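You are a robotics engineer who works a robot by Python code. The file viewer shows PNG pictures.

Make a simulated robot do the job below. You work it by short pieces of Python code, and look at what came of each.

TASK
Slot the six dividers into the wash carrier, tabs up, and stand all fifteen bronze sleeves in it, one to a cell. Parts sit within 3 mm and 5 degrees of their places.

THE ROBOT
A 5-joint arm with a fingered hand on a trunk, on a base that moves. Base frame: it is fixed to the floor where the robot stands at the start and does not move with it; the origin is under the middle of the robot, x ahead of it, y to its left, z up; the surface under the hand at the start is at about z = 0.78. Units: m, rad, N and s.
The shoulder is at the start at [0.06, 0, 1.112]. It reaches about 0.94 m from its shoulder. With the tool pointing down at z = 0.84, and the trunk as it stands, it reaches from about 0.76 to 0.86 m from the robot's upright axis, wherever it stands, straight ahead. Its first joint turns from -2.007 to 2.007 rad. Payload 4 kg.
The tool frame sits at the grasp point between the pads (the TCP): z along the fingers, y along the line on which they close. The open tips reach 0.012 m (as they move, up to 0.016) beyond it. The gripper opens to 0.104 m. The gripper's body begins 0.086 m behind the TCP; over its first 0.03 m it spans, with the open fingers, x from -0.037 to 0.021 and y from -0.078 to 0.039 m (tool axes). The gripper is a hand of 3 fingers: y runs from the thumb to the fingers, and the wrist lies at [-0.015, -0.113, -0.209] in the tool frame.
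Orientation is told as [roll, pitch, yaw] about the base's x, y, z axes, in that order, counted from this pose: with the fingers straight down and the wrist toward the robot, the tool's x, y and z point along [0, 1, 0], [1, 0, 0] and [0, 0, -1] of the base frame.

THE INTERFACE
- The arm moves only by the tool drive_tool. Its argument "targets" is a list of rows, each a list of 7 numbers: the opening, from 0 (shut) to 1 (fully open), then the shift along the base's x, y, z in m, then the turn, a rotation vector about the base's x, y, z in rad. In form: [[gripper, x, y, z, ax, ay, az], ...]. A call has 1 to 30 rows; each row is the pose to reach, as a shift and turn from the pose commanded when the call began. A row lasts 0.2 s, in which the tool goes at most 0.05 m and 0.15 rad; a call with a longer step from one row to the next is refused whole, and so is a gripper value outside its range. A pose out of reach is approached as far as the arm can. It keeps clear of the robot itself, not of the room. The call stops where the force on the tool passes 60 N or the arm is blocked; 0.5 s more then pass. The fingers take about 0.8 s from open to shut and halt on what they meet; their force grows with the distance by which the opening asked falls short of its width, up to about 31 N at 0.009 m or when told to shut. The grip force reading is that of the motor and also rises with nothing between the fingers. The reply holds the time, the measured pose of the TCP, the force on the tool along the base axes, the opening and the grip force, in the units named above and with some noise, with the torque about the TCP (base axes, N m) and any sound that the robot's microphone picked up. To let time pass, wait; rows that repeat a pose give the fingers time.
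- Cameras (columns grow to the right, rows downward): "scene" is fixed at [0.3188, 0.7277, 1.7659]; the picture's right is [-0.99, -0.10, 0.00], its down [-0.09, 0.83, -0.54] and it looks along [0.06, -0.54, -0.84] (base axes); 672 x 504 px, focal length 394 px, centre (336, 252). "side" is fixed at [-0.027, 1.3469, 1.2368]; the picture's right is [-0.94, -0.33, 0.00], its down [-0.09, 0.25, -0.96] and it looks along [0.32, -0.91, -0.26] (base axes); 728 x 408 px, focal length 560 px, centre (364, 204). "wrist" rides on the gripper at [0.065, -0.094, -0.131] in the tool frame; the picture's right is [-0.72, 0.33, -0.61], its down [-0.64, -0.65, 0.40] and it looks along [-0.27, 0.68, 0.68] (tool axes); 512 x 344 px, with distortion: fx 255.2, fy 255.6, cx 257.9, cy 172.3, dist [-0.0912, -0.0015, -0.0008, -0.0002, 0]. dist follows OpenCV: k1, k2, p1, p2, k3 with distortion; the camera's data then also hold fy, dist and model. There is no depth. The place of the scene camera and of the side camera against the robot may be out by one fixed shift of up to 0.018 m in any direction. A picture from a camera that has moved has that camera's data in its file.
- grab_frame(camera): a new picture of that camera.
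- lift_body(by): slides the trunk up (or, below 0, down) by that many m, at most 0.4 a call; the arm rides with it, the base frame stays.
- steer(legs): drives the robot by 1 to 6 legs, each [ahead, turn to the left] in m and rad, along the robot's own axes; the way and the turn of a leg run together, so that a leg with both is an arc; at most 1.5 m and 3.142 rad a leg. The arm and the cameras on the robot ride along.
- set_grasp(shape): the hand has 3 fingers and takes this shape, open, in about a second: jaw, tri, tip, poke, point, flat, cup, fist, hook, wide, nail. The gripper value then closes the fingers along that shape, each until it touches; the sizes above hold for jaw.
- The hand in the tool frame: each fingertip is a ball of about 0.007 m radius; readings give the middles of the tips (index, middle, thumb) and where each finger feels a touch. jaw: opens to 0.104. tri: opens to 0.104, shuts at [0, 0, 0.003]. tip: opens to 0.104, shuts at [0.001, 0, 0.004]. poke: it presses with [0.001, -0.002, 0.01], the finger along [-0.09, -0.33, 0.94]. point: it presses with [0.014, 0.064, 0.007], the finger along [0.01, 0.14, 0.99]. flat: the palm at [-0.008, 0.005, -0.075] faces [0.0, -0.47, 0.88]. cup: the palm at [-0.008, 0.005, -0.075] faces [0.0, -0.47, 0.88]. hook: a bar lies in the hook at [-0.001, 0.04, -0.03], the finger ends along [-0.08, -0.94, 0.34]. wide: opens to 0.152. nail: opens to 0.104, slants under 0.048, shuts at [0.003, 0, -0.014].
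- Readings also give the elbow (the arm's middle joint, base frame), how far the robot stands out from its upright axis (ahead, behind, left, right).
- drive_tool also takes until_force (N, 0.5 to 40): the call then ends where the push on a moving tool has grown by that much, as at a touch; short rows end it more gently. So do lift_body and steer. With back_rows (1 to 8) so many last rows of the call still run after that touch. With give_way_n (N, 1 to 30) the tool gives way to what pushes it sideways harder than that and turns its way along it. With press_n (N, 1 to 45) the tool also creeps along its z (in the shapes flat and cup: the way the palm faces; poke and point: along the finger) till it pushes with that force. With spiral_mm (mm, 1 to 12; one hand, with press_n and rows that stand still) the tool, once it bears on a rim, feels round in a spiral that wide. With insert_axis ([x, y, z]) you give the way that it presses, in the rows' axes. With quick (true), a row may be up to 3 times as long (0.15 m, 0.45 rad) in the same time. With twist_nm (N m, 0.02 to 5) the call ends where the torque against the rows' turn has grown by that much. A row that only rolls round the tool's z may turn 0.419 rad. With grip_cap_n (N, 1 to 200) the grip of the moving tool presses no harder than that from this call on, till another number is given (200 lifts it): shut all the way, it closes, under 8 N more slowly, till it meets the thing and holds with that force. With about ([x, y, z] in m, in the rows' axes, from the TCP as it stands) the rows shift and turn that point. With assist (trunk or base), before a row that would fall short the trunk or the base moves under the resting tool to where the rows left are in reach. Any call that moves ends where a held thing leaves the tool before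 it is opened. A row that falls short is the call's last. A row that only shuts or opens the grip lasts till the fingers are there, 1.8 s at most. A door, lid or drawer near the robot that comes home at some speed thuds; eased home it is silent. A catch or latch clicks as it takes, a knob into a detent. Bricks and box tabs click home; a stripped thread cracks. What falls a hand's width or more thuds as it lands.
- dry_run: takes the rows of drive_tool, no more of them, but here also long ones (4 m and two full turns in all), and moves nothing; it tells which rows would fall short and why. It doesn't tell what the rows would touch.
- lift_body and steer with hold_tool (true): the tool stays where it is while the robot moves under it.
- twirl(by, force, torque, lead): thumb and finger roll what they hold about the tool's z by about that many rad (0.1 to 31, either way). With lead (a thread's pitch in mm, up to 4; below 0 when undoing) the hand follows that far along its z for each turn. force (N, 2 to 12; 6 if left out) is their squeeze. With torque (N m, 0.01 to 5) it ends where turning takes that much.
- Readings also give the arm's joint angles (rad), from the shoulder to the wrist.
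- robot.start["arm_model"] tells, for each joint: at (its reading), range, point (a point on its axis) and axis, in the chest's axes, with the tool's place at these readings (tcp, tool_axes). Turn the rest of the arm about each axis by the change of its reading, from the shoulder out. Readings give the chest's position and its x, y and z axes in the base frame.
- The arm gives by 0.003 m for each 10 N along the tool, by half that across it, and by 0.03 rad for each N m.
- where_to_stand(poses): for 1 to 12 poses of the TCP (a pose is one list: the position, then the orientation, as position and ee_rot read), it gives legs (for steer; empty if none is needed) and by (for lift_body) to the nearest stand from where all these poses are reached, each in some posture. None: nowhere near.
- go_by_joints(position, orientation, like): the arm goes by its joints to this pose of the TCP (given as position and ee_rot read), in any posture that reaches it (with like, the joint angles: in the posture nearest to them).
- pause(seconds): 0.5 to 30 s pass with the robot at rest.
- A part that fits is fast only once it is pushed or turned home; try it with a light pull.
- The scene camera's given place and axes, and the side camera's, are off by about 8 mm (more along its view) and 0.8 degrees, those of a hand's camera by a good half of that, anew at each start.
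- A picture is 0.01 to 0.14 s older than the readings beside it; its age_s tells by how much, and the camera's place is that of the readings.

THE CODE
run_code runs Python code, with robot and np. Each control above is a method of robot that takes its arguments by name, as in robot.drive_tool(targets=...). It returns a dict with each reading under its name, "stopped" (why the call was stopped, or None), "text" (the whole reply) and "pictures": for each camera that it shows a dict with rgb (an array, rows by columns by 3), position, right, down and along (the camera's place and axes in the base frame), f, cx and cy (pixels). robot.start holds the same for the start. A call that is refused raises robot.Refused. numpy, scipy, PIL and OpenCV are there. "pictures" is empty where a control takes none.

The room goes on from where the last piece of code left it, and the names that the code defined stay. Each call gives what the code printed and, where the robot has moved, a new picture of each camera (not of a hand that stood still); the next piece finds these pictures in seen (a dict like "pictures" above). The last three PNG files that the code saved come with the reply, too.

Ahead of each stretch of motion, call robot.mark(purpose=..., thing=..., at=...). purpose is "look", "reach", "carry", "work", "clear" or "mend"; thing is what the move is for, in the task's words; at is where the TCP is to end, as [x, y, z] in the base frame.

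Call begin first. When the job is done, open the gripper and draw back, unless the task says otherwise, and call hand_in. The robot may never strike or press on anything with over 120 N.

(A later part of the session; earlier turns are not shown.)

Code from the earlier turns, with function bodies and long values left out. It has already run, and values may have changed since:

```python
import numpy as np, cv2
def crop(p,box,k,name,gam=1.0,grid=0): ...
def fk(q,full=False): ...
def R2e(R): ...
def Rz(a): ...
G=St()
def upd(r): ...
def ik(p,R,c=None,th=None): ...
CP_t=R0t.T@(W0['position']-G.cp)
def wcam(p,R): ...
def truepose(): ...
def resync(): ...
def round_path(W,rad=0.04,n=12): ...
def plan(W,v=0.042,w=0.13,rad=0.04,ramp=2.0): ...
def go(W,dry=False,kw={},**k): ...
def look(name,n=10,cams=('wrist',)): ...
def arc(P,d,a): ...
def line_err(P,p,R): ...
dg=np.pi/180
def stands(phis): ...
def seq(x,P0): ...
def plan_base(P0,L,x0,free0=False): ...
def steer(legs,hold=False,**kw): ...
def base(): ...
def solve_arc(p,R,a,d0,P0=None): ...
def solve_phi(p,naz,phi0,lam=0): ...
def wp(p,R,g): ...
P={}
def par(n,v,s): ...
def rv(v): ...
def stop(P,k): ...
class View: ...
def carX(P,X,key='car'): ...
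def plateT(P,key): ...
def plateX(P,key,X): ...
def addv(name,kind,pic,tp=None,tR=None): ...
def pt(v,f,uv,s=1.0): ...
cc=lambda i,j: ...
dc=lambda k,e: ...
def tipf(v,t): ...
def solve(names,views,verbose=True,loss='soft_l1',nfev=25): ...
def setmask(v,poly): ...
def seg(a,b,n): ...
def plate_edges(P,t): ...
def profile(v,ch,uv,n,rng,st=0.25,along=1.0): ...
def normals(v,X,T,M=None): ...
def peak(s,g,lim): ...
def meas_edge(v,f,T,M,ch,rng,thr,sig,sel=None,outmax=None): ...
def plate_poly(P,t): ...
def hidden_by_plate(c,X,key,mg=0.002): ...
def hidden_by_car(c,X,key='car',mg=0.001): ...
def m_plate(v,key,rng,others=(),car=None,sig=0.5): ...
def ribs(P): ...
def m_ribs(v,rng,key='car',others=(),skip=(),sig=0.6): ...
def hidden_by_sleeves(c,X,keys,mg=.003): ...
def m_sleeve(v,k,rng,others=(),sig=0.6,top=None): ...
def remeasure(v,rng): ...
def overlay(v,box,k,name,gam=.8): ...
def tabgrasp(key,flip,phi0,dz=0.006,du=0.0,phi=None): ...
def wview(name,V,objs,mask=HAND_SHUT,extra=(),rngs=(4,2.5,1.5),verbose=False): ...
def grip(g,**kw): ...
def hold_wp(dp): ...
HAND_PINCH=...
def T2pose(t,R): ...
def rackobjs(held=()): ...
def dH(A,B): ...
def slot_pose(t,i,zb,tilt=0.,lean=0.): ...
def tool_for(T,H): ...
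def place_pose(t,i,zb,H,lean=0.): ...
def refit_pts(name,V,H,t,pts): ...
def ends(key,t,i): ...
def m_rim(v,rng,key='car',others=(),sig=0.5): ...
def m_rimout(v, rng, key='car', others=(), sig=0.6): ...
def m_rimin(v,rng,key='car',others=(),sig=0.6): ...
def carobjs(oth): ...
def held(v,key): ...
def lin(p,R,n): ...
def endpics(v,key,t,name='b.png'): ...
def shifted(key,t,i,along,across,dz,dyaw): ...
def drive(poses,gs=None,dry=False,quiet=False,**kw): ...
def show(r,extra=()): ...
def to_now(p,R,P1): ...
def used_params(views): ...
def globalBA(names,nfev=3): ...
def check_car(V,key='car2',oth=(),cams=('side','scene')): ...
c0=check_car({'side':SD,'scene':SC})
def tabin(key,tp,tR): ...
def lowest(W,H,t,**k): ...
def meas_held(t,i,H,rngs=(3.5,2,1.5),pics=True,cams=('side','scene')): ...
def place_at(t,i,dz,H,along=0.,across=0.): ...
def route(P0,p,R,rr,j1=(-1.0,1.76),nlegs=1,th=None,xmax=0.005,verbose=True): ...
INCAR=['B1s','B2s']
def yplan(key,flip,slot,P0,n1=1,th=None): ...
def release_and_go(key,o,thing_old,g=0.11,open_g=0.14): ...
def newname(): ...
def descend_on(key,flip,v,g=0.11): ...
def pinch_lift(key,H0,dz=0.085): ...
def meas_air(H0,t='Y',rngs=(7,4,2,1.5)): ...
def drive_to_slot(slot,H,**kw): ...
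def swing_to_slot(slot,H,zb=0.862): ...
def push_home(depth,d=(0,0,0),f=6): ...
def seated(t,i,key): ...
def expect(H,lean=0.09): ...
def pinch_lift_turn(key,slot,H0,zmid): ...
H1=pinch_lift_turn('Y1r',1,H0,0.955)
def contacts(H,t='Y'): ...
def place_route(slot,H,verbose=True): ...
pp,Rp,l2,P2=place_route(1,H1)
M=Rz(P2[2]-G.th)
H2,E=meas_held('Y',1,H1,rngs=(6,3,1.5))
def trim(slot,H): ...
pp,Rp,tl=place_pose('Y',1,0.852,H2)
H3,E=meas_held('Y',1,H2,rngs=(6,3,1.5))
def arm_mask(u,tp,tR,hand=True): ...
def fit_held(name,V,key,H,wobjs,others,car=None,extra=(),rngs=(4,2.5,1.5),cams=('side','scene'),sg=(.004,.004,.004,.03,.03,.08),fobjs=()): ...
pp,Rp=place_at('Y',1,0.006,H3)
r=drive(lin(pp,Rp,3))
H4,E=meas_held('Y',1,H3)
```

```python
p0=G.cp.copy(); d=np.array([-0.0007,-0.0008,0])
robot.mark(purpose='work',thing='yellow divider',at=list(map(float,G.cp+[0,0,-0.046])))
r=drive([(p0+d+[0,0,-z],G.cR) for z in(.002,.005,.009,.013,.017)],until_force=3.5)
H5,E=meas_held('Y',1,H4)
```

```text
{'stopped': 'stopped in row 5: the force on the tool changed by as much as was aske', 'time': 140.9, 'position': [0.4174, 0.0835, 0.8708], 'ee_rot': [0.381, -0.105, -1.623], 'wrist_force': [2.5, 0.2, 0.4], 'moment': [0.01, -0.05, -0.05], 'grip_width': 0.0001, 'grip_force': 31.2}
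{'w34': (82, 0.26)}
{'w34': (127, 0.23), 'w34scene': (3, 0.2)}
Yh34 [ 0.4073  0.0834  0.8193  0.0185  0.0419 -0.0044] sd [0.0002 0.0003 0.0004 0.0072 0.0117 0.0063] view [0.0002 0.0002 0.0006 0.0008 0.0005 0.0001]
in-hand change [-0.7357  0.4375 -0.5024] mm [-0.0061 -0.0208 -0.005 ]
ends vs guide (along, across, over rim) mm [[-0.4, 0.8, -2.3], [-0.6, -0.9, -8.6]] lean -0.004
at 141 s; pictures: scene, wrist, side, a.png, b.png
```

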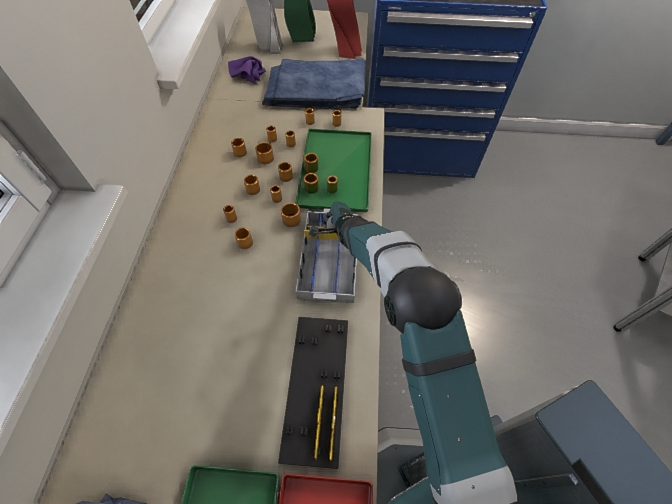

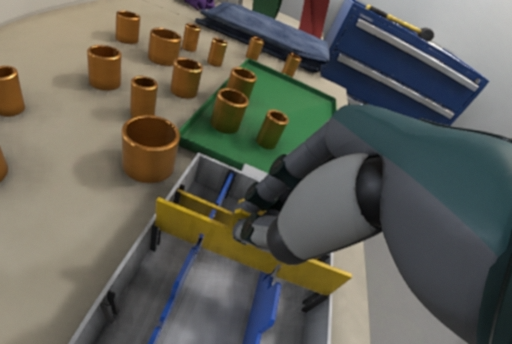

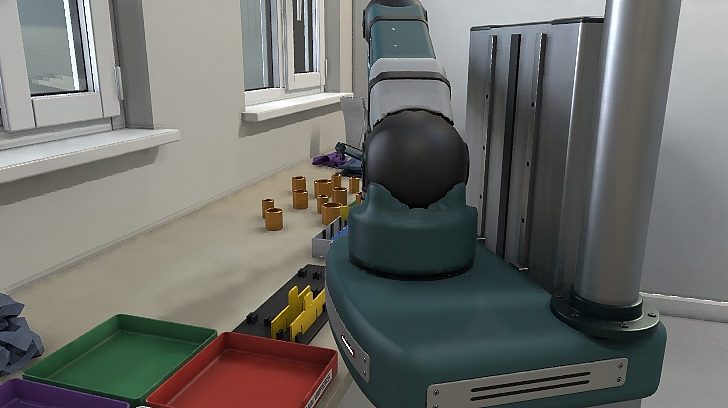

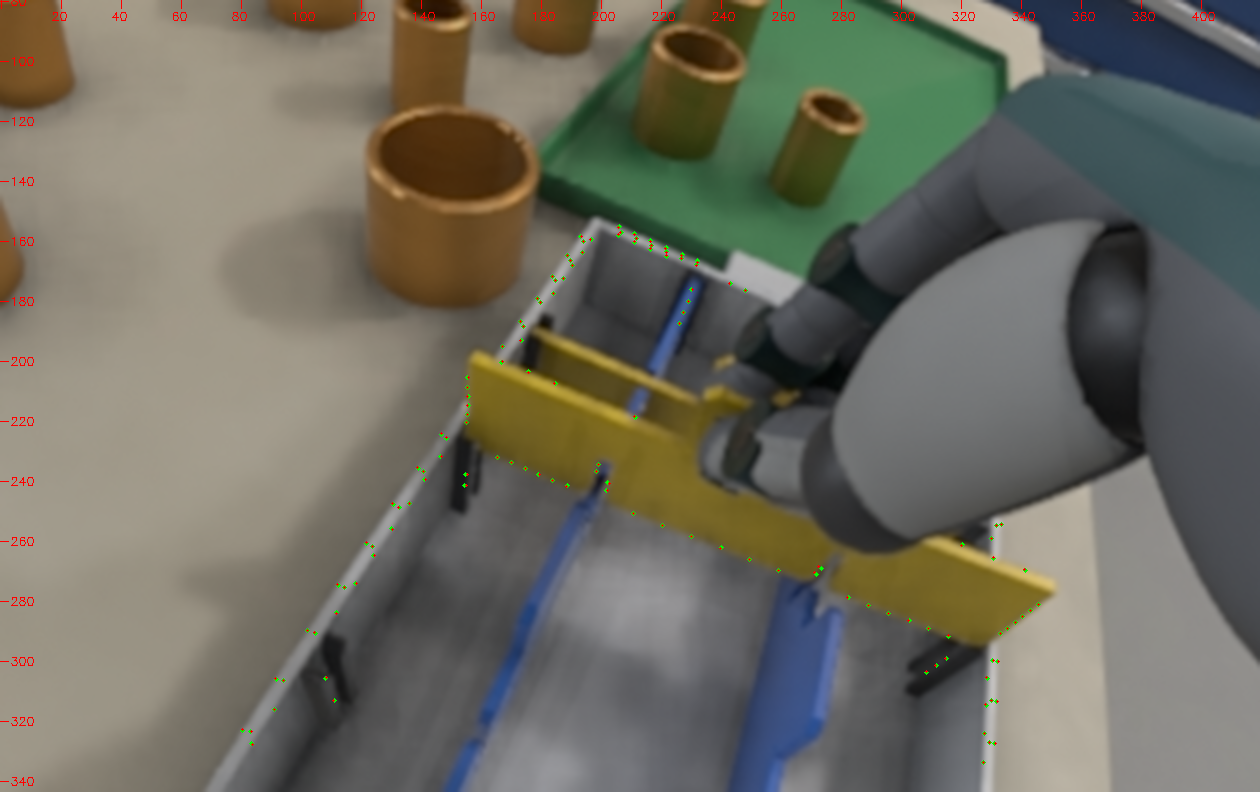

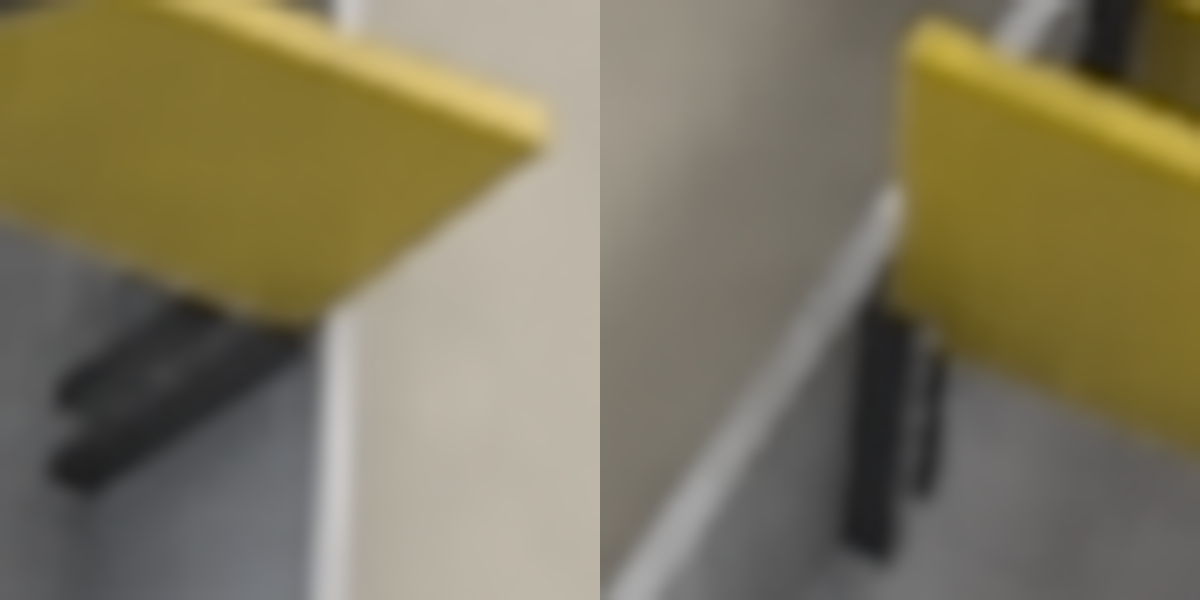

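```python
p0=G.cp.copy()
r=drive([(p0+[0.0012,0,0.0002],G.cR)]+[(p0+[0.0013,0,-z],G.cR) for z in(.002,.005,.008,.011)],until_force=6)
H6,E=meas_held('Y',1,H5)
```

```text
{'stopped': 'stopped in row 5: the force on the tool changed by as much as was aske', 'time': 142.6, 'position': [0.42, 0.0835, 0.8668], 'ee_rot': [0.38, -0.106, -1.618], 'wrist_force': [5.7, 0.6, 3.7], 'moment': [0.04, 0.05, 0.04], 'grip_width': 0.0001, 'grip_force': 31.1}
{'w35': (81, 0.27)}
{'w35': (118, 0.26), 'w35scene': (3, 0.03)}
Yh35 [0.4064 0.0836 0.8149 0.0397 0.0792 0.0103] sd [0.0002 0.0003 0.0004 0.0073 0.0116 0.0066] view [-0.0005 -0.0002  0.0003  0.0006  0.0004 -0.0012]
in-hand change [-2.3679 -0.8351 -2.9353] mm [ 0.0195 -0.0349 -0.0127]
ends vs guide (along, across, over rim) mm [[-1.1, -0.5, -4.0], [-1.6, 1.0, -15.7]] lean 0.01
at 143 s; pictures: scene, wrist, side, a.png, b.png
```

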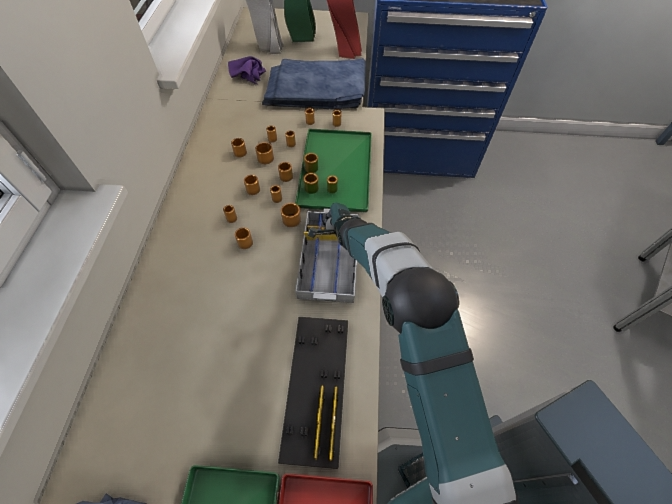

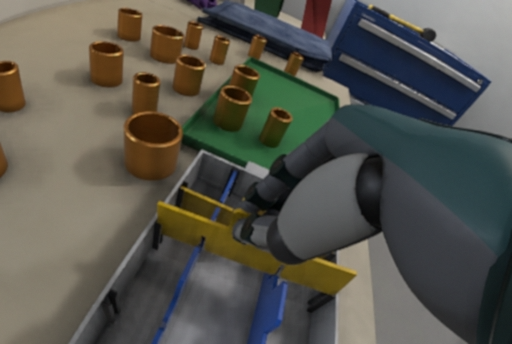

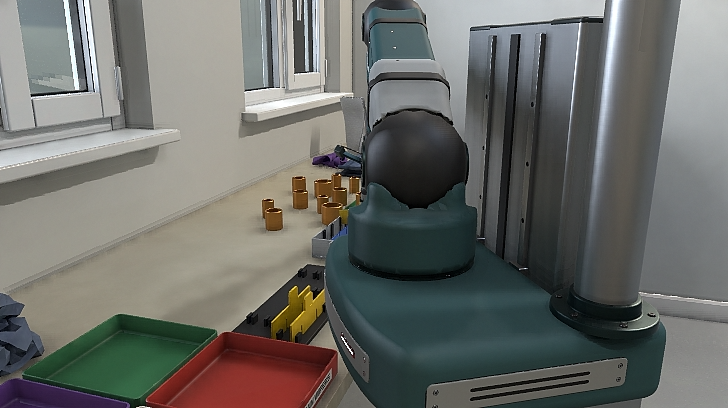

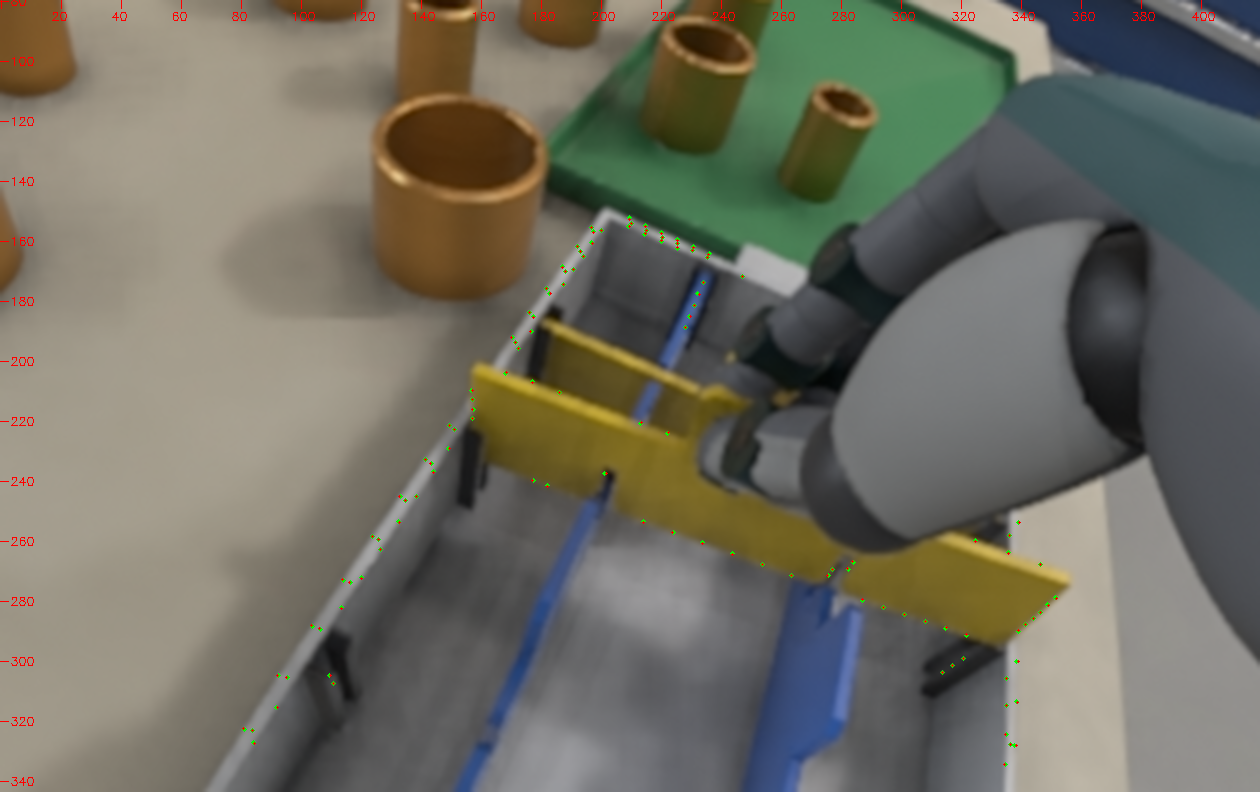

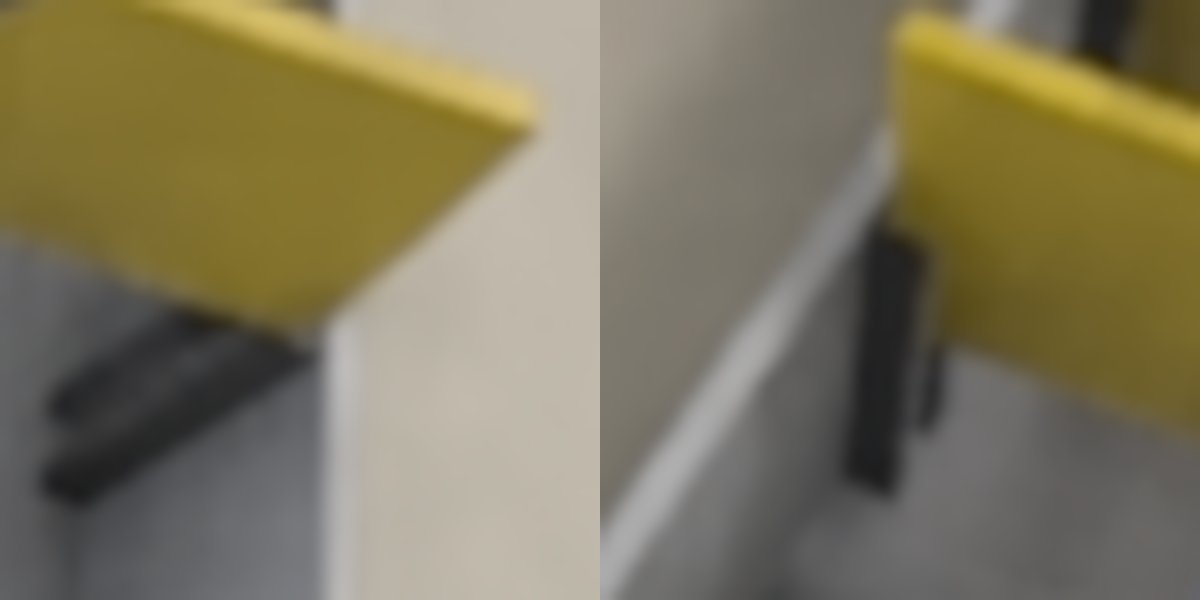

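```python
p0=G.cp.copy()
robot.mark(purpose='mend',thing='yellow divider',at=list(map(float,p0+[0.001,0,0.004])))
r=drive([(p0+[0.0003,0,0.0025],G.cR),(p0+[0.001,0,0.004],G.cR)])
H7,E=meas_held('Y',1,H6)
```

```text
{'stopped': None, 'time': 143.9, 'position': [0.4195, 0.0832, 0.8687], 'ee_rot': [0.382, -0.104, -1.62], 'wrist_force': [-2.1, 0.0, 0.1], 'moment': [-0.04, 0.05, -0.03], 'grip_width': 0.0001, 'grip_force': 31.2}
{'w36': (84, 0.33)}
{'w36': (127, 0.27), 'w36scene': (3, 0.29)}
Yh36 [ 0.4074  0.0828  0.8167  0.0381  0.0713 -0.0097] sd [0.0002 0.0003 0.0004 0.0074 0.0119 0.006 ] view [-0.0012 -0.0003 -0.0002  0.0008  0.0009 -0.0013]
in-hand change [0.54   1.3325 1.5774] mm [-0.017   0.0066 -0.0085]
ends vs guide (along, across, over rim) mm [[-0.2, -1.2, -2.8], [-0.5, -0.0, -13.4]] lean -0.01
at 144 s; pictures: scene, wrist, side, a.png, b.png
```

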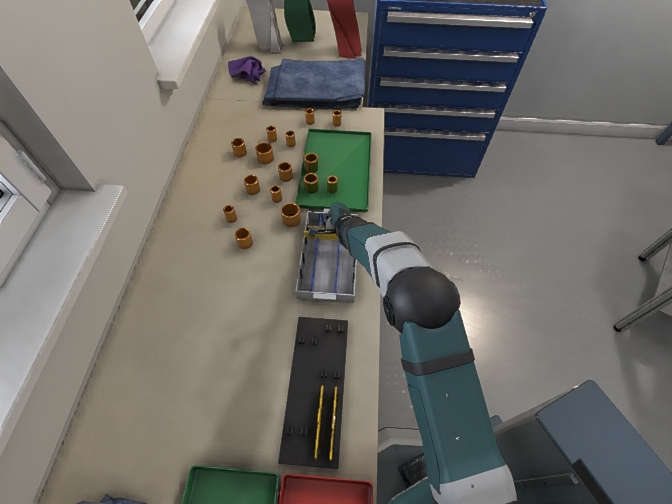

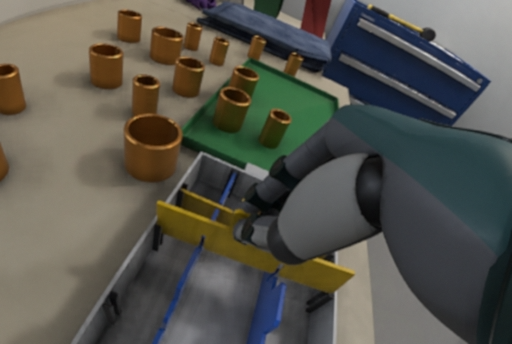

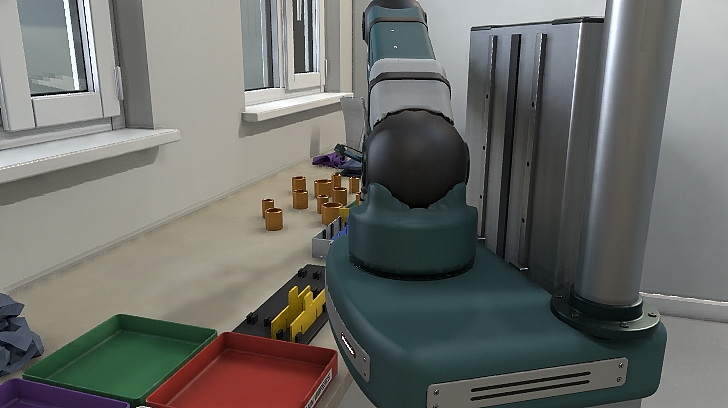

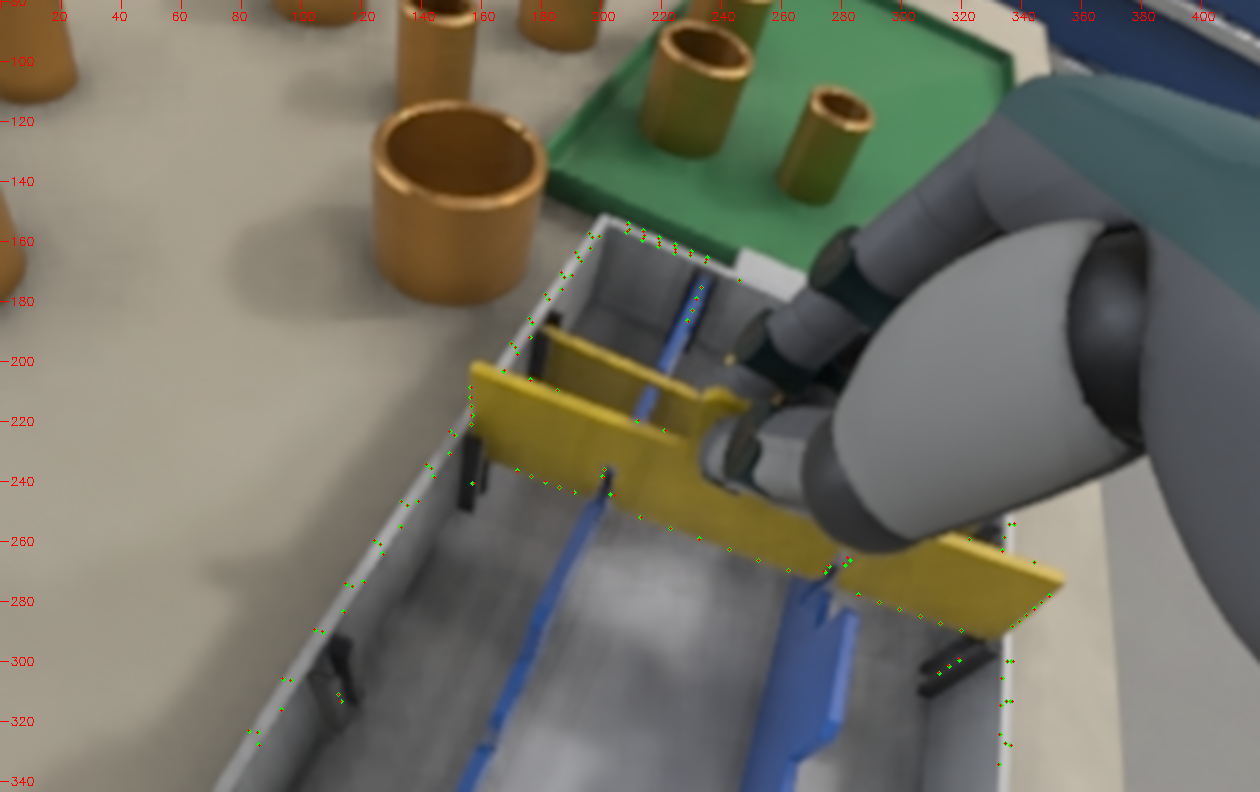

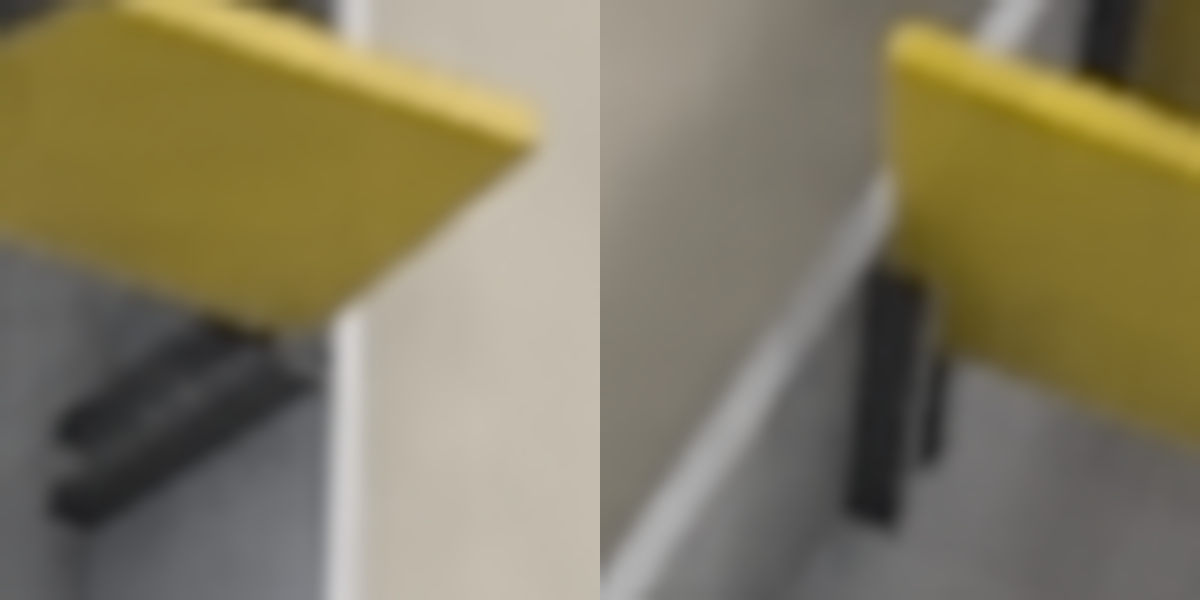

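```python
p0=G.cp.copy()
robot.mark(purpose='work',thing='yellow divider',at=list(map(float,p0+[-0.003,0,-0.03])))
r=drive([(p0+[dx,0.0005,-z],G.cR) for dx,z in((0,.002),(-.0002,.0045),(-.0006,.007),(-.0012,.010),(-.0018,.013))],until_force=7)
H8,E=meas_held('Y',1,H7)
```

```text
{'stopped': None, 'time': 145.3, 'position': [0.4172, 0.0845, 0.8552], 'ee_rot': [0.38, -0.106, -1.622], 'wrist_force': [-2.2, -0.5, 1.4], 'moment': [-0.04, 0.03, -0.05], 'grip_width': 0.0001, 'grip_force': 30.6}
{'w37': (88, 0.34)}
{'w37': (104, 0.3), 'w37scene': (3, 0.12)}
Yh37 [ 0.4076  0.0826  0.8026  0.0178  0.0591 -0.0285] sd [0.0003 0.0006 0.0007 0.0159 0.0217 0.0126] view [-0.0001  0.0009  0.0006  0.0009  0.0004 -0.0003]
in-hand change [1.2661 1.0885 1.9041] mm [-0.0244  0.0128  0.0112]
ends vs guide (along, across, over rim) mm [[-0.1, 0.1, -17.8], [-0.4, -1.7, -26.5]] lean -0.029
at 145 s; pictures: scene, wrist, side, a.png, b.png
```

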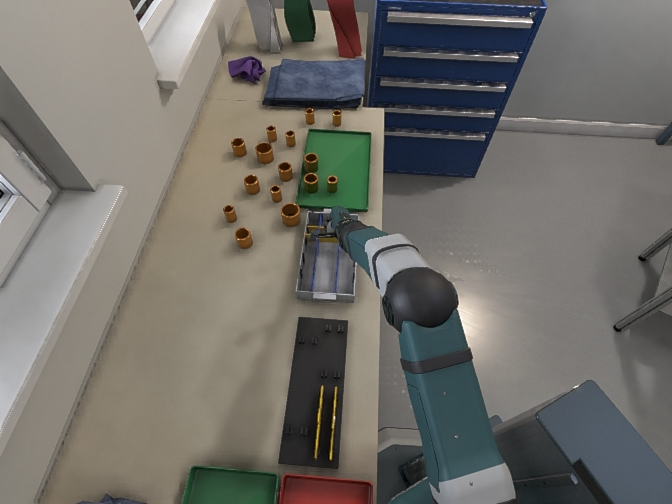

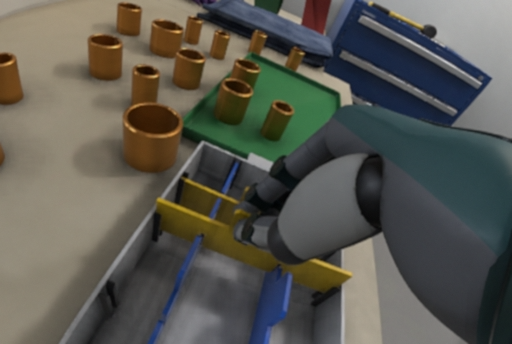

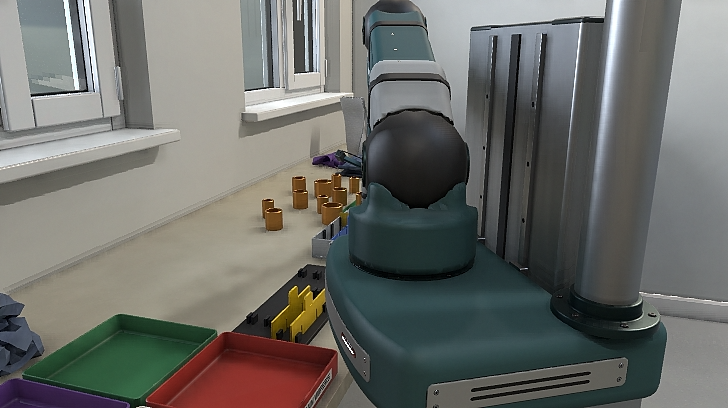

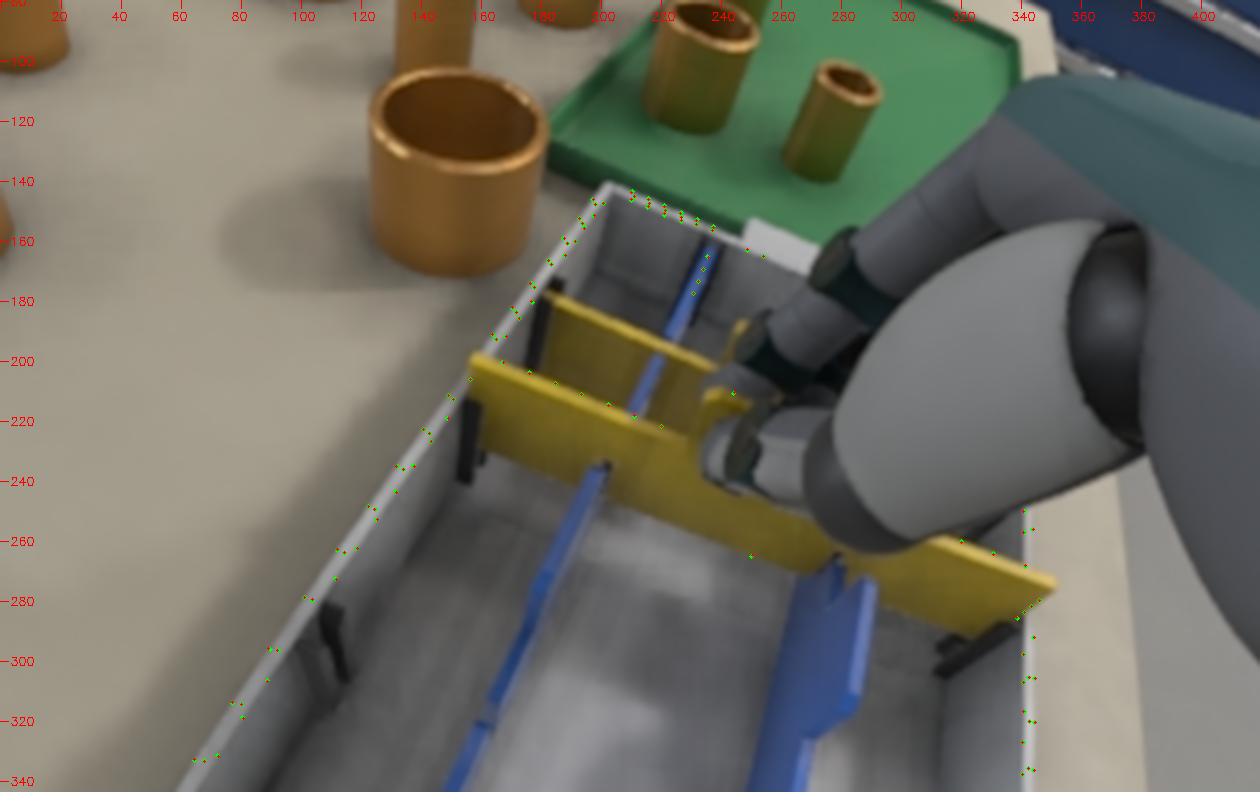

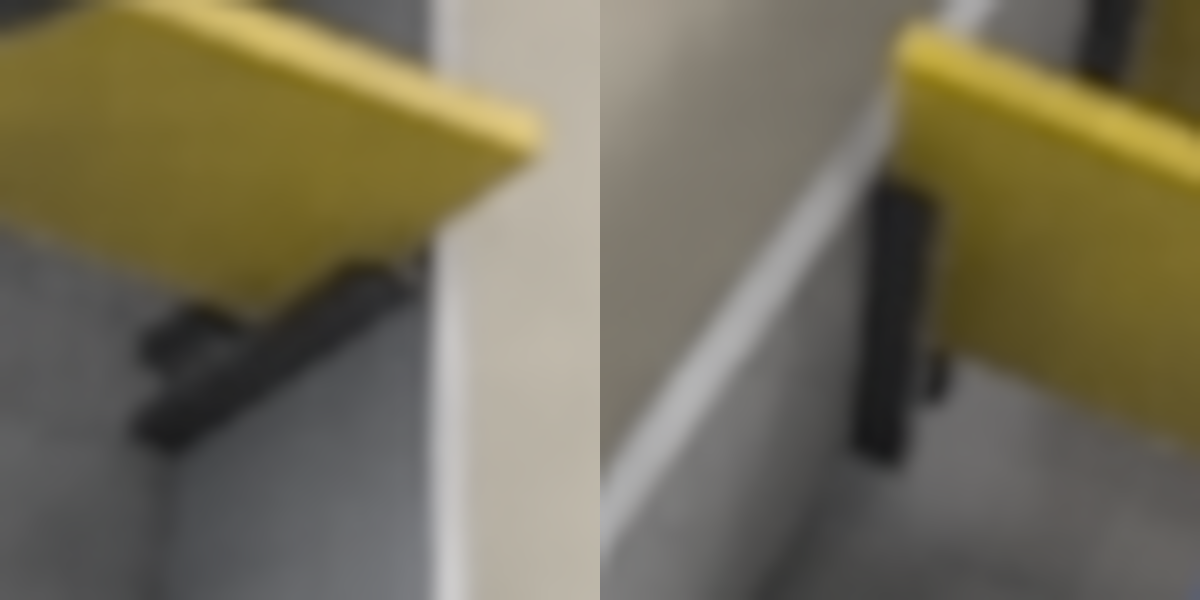

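```python
V=push_home(0.0215,(-0.0016,0.0002,0),f=7)
```

```text
{'stopped': 'stopped in row 6: the force on the tool changed by as much as was aske', 'time': 147.2, 'position': [0.4165, 0.0834, 0.8389], 'ee_rot': [0.383, -0.11, -1.622], 'wrist_force': [-0.3, -0.1, 1.6], 'moment': [-0.03, -0.04, -0.01], 'grip_width': 0.0001, 'grip_force': 31.0}
went [-0.0005  0.001   0.0176] depth now 0.03908300856746971
at 147 s; pictures: scene, wrist, side, a.png, b.png
```

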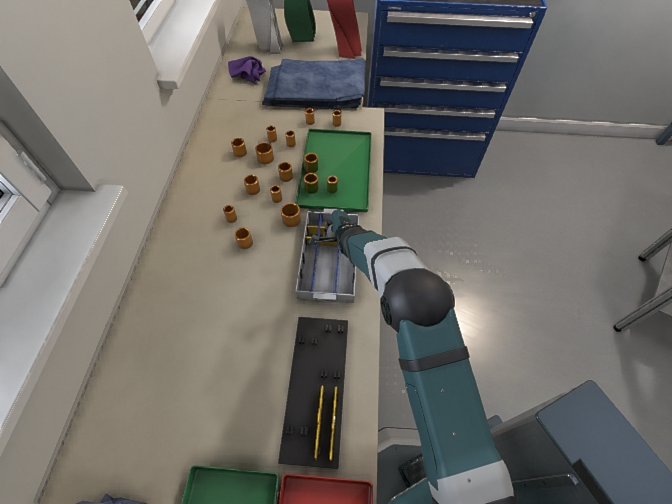

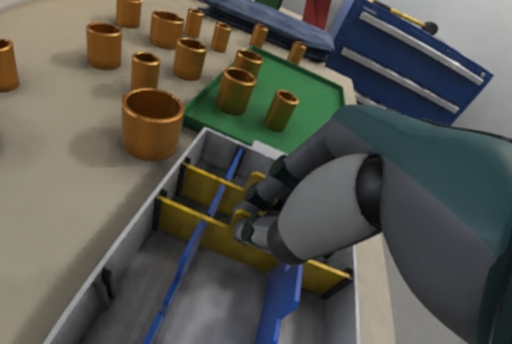

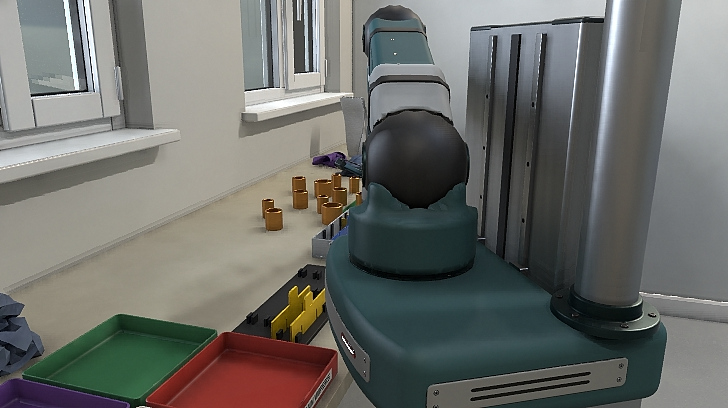

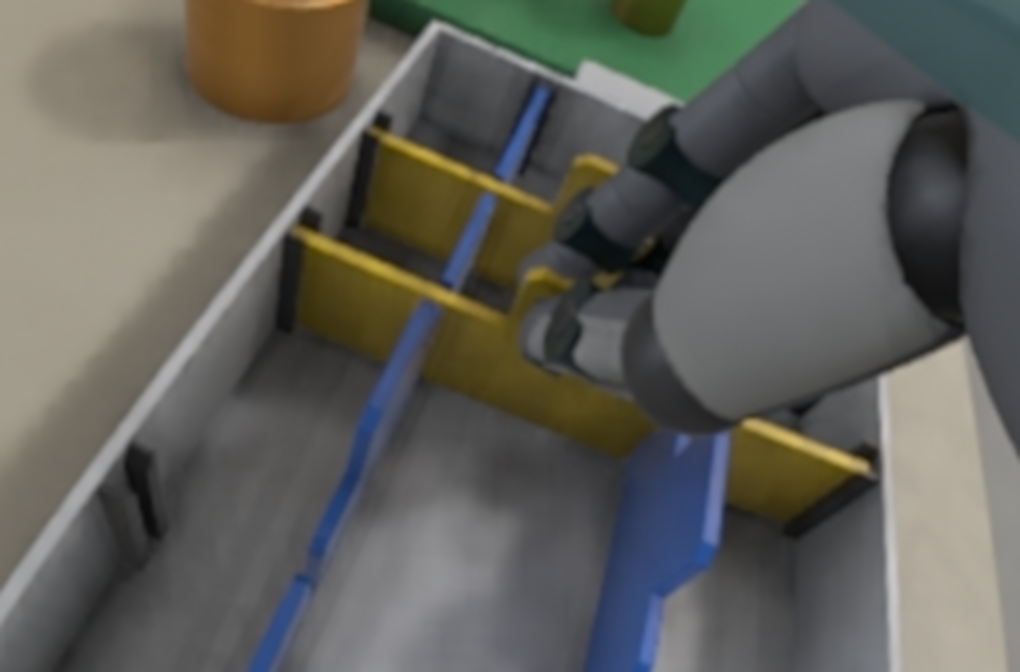

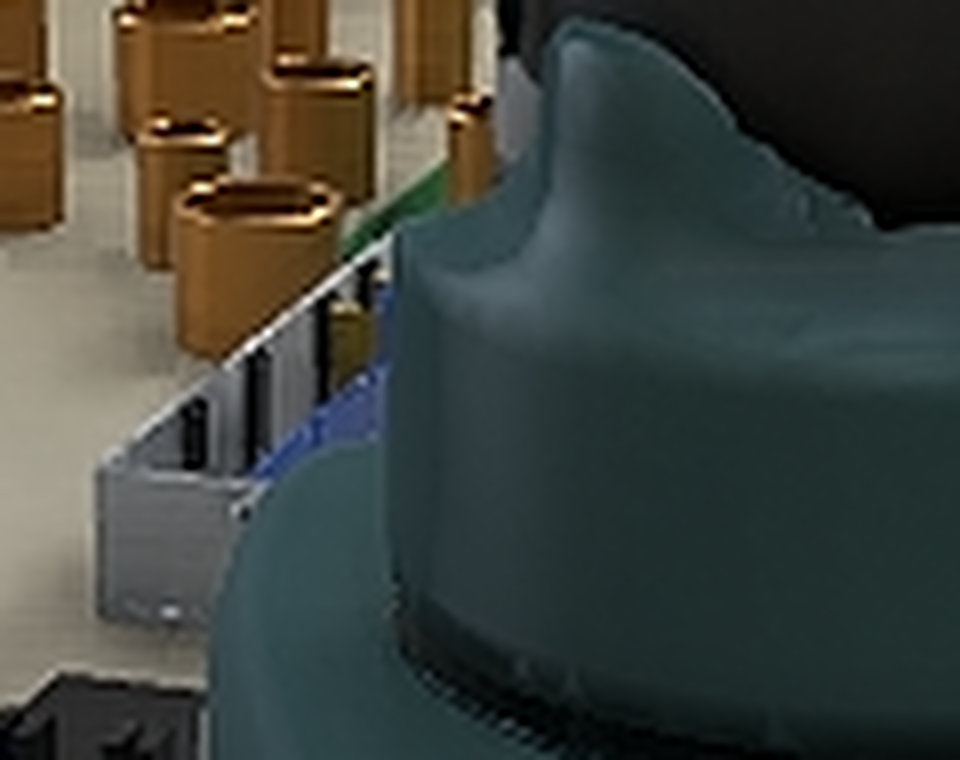

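```python
seated('Y',1,'Y1s'); FY=26.5*dg
def yplan(key,flip,P0,th=None):
    pg,Rg,_=tabgrasp(key,flip,0,dz=0.005,du=0.0015,phi=FY)
    l1,P1=route(P0,pg,Rg,(0.45,0.63) if flip else (0.31,0.45),nlegs=1,th=th,j1=(-1,1.85),xmax=-0.02)
    return pg,Rg,l1,P1
for th in(None,118*dg): o=yplan('Y4r',0,base(),th)
```

```text
legs [[-0.59, 1.491]] -> [-0.0555  0.2128] 118.6 [0.     0.3783 1.507 ] cost 0.741
legs [[-0.592, 1.482]] -> [-0.0584  0.211 ] 118.1 [0.     0.3812 1.4983] cost 0.741
at 147 s; pictures: none, as the robot has not moved
```

```python
V=release_and_go('Y4r',o,'yellow divider',open_g=0.11)
v=wview(newname(),V,rackobjs(),rngs=(6,3,1.5)); print(P['v'+v.name],v.tool(P)[0],R2e(v.tool(P)[1]))
overlay(v,(0,80,420,344),3,'a.png'); crop(V['side'],(300,190,420,275),9,'b.png')
c1=check_car(V,oth=INCAR); print('carrier moved',c1-c0)
```

```text
prepos [0.4762 0.3633 0.8935]
{'stopped': None, 'time': 148.6, 'position': [0.4169, 0.084, 0.8377], 'ee_rot': [0.383, -0.11, -1.622], 'wrist_force': [-0.2, -0.2, 0.9], 'moment': [0.0, -0.01, -0.01], 'grip_width': 0.0115, 'grip_force': 0.1, 'fingertips': [[0.0068, 0.0131, 0.004], [-0.0112, 0.0127, 0.0027], [-0.0001, -0.0142, 0.003]]}
{'mean force': [-0.03, -0.2, 0.49]}
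10 [ 1.4985  0.5345  1.3511 -0.3633  0.5252] [ 1.7861  1.0141  2.1958 -0.0162  0.6917]
{'stopped': None, 'time': 151.6, 'position': [0.4709, 0.3654, 0.8928], 'ee_rot': [0.462, 0.006, -1.463], 'wrist_force': [0.2, 0.8, -0.2], 'moment': [-0.01, -0.01, 0.01], 'grip_width': 0.0115, 'grip_force': 0.1}
{'stopped': None, 'time': 156.1, 'position': [0.3418, 0.5762, 0.8927], 'ee_rot': [0.46, 0.002, 0.046], 'wrist_force': [0.5, 0.0, 0.0], 'moment': [0.01, 0.01, 0.0], 'grip_width': 0.0115, 'grip_force': 0.1, 'robot x, y, heading': [-0.0531, 0.2034, 2.086], 'chest position': [-0.0531, 0.2053, 1.1123], 'joint angles': [1.503, 0.532, 0.0, 2.204, 0.0, -0.367, 0.689]}
planned [-0.0583  0.211   2.0616] got [-0.0531  0.2053  1.1123] 2.0815080094495153
{'w38': (60, 0.18)}
[ 0.001  -0.0008 -0.0011 -0.     -0.001  -0.001 ] [0.3428 0.5747 0.8916] [0.4599 0.001  0.048 ]
{'chkside': (42, 0.19), 'chkscene': (90, 0.28)}
carrier moved [-0.     -0.0002 -0.0011]
at 156 s; pictures: scene, wrist, side, a.png, b.png
```

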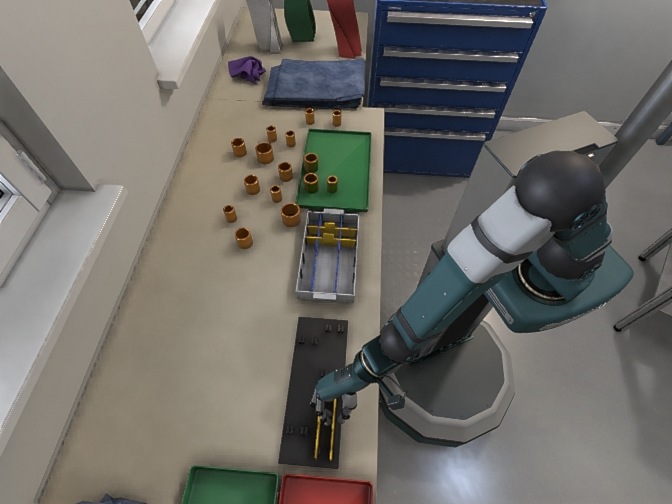

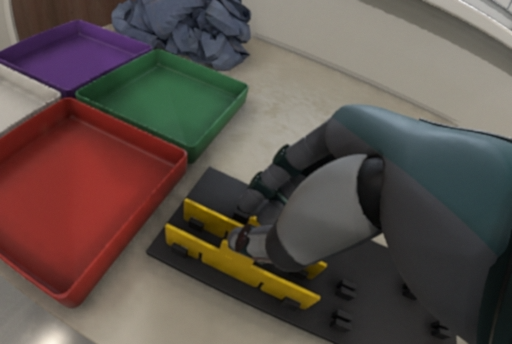

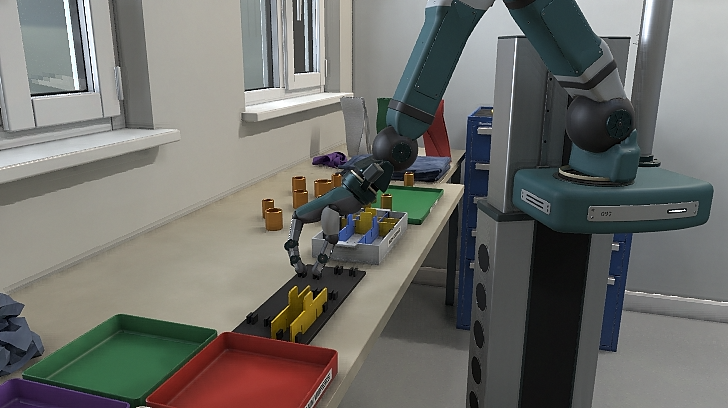

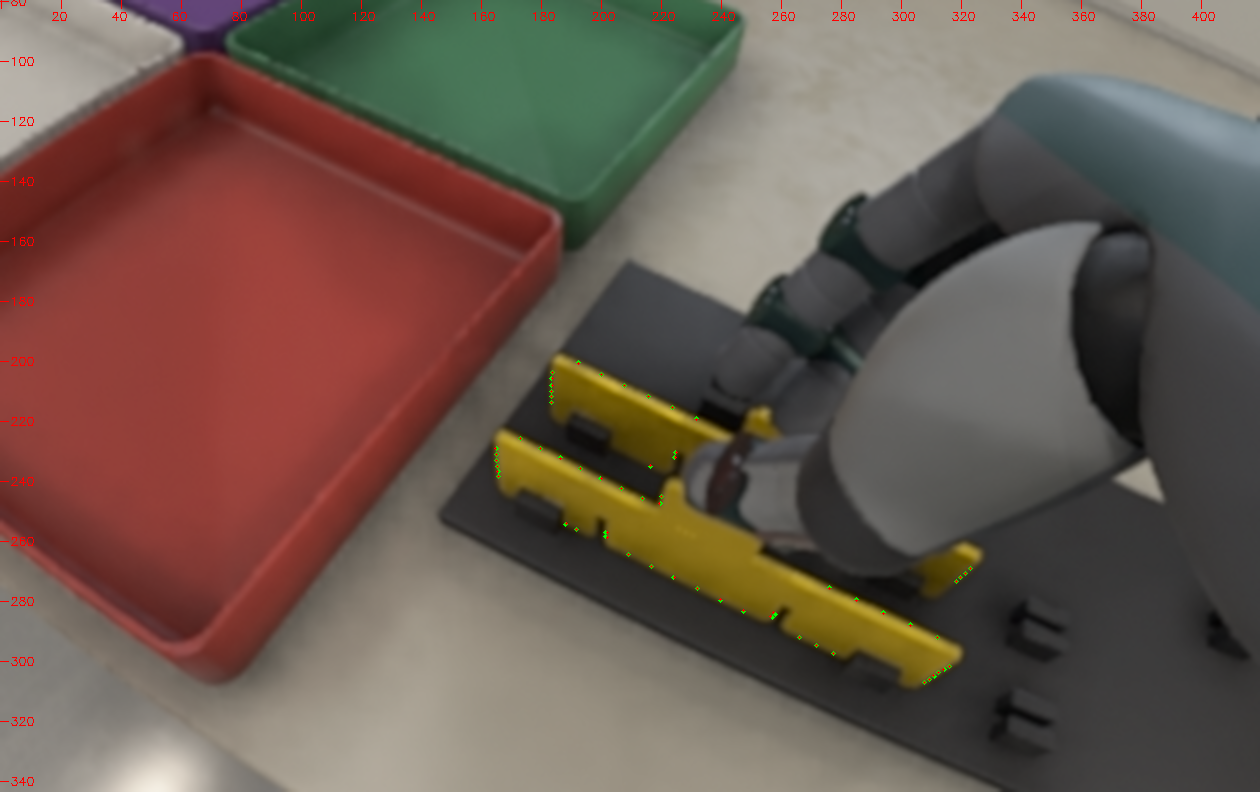

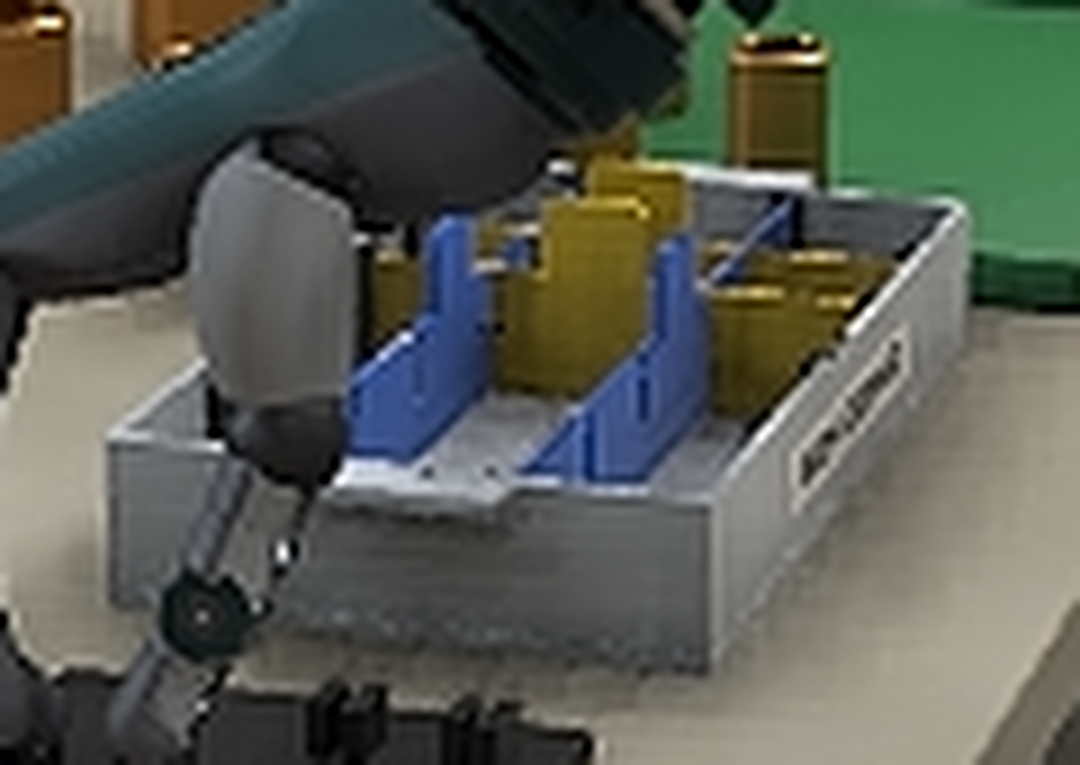

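```python
def descend_on(key,flip,v,g=0.11,dn=0.,du=0.0015):
    G.cp,G.cR=v.tool(P)
    pg,Rg,phi=tabgrasp(key,flip,FY,dz=0.0055,du=du); pg=pg+Rg[:,1]*dn; print(pg,phi/dg,ik(pg,Rg)[0])
    robot.mark(purpose='reach',thing='yellow divider',at=list(map(float,pg)))
    r=go([wp(pg+[0,0,.03],Rg,g),wp(pg,Rg,g)],v=0.02,rad=0.015,kw=dict(until_force=4))
    V=look('g'+key,10); v=wview(newname(),V,rackobjs()); tp,tR=v.tool(P); print(P['v'+v.name],tp,R2e(tR)); tabin(key,tp,tR)
    G.cp,G.cR=tp,tR; t,R=plateT(P,key); return (tR.T@(t-tp),tR.T@R)
H0=descend_on('Y4r',0,v,dn=-0.002)
```

```text
[0.3441 0.5774 0.838 ] 27.389374206058527 [ 1.502   0.6978  2.1719 -0.5106  0.7128]
{'stopped': 'stopped in row 4: the force on the tool changed by as much as was aske', 'time': 158.9, 'position': [0.3444, 0.5785, 0.8481], 'ee_rot': [0.475, 0.003, 0.029], 'wrist_force': [-1.0, 0.8, 1.6], 'moment': [0.0, -0.03, -0.01], 'grip_width': 0.01, 'grip_force': 0.1}
{'w39': (39, 0.18)}
[-0.0013  0.0012  0.0001 -0.0001 -0.0002  0.0024] [0.3436 0.5775 0.8472] [ 0.4763 -0.0004  0.0332]
tab top corners in tool [[-16.3, 1.4, -4.3], [9.9, 1.5, 9.2]] [[0.0068, 0.0131, 0.004], [-0.0104, 0.0135, 0.0049], [-0.0001, -0.0142, 0.003]]
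at 159 s; pictures: scene, wrist, side
```

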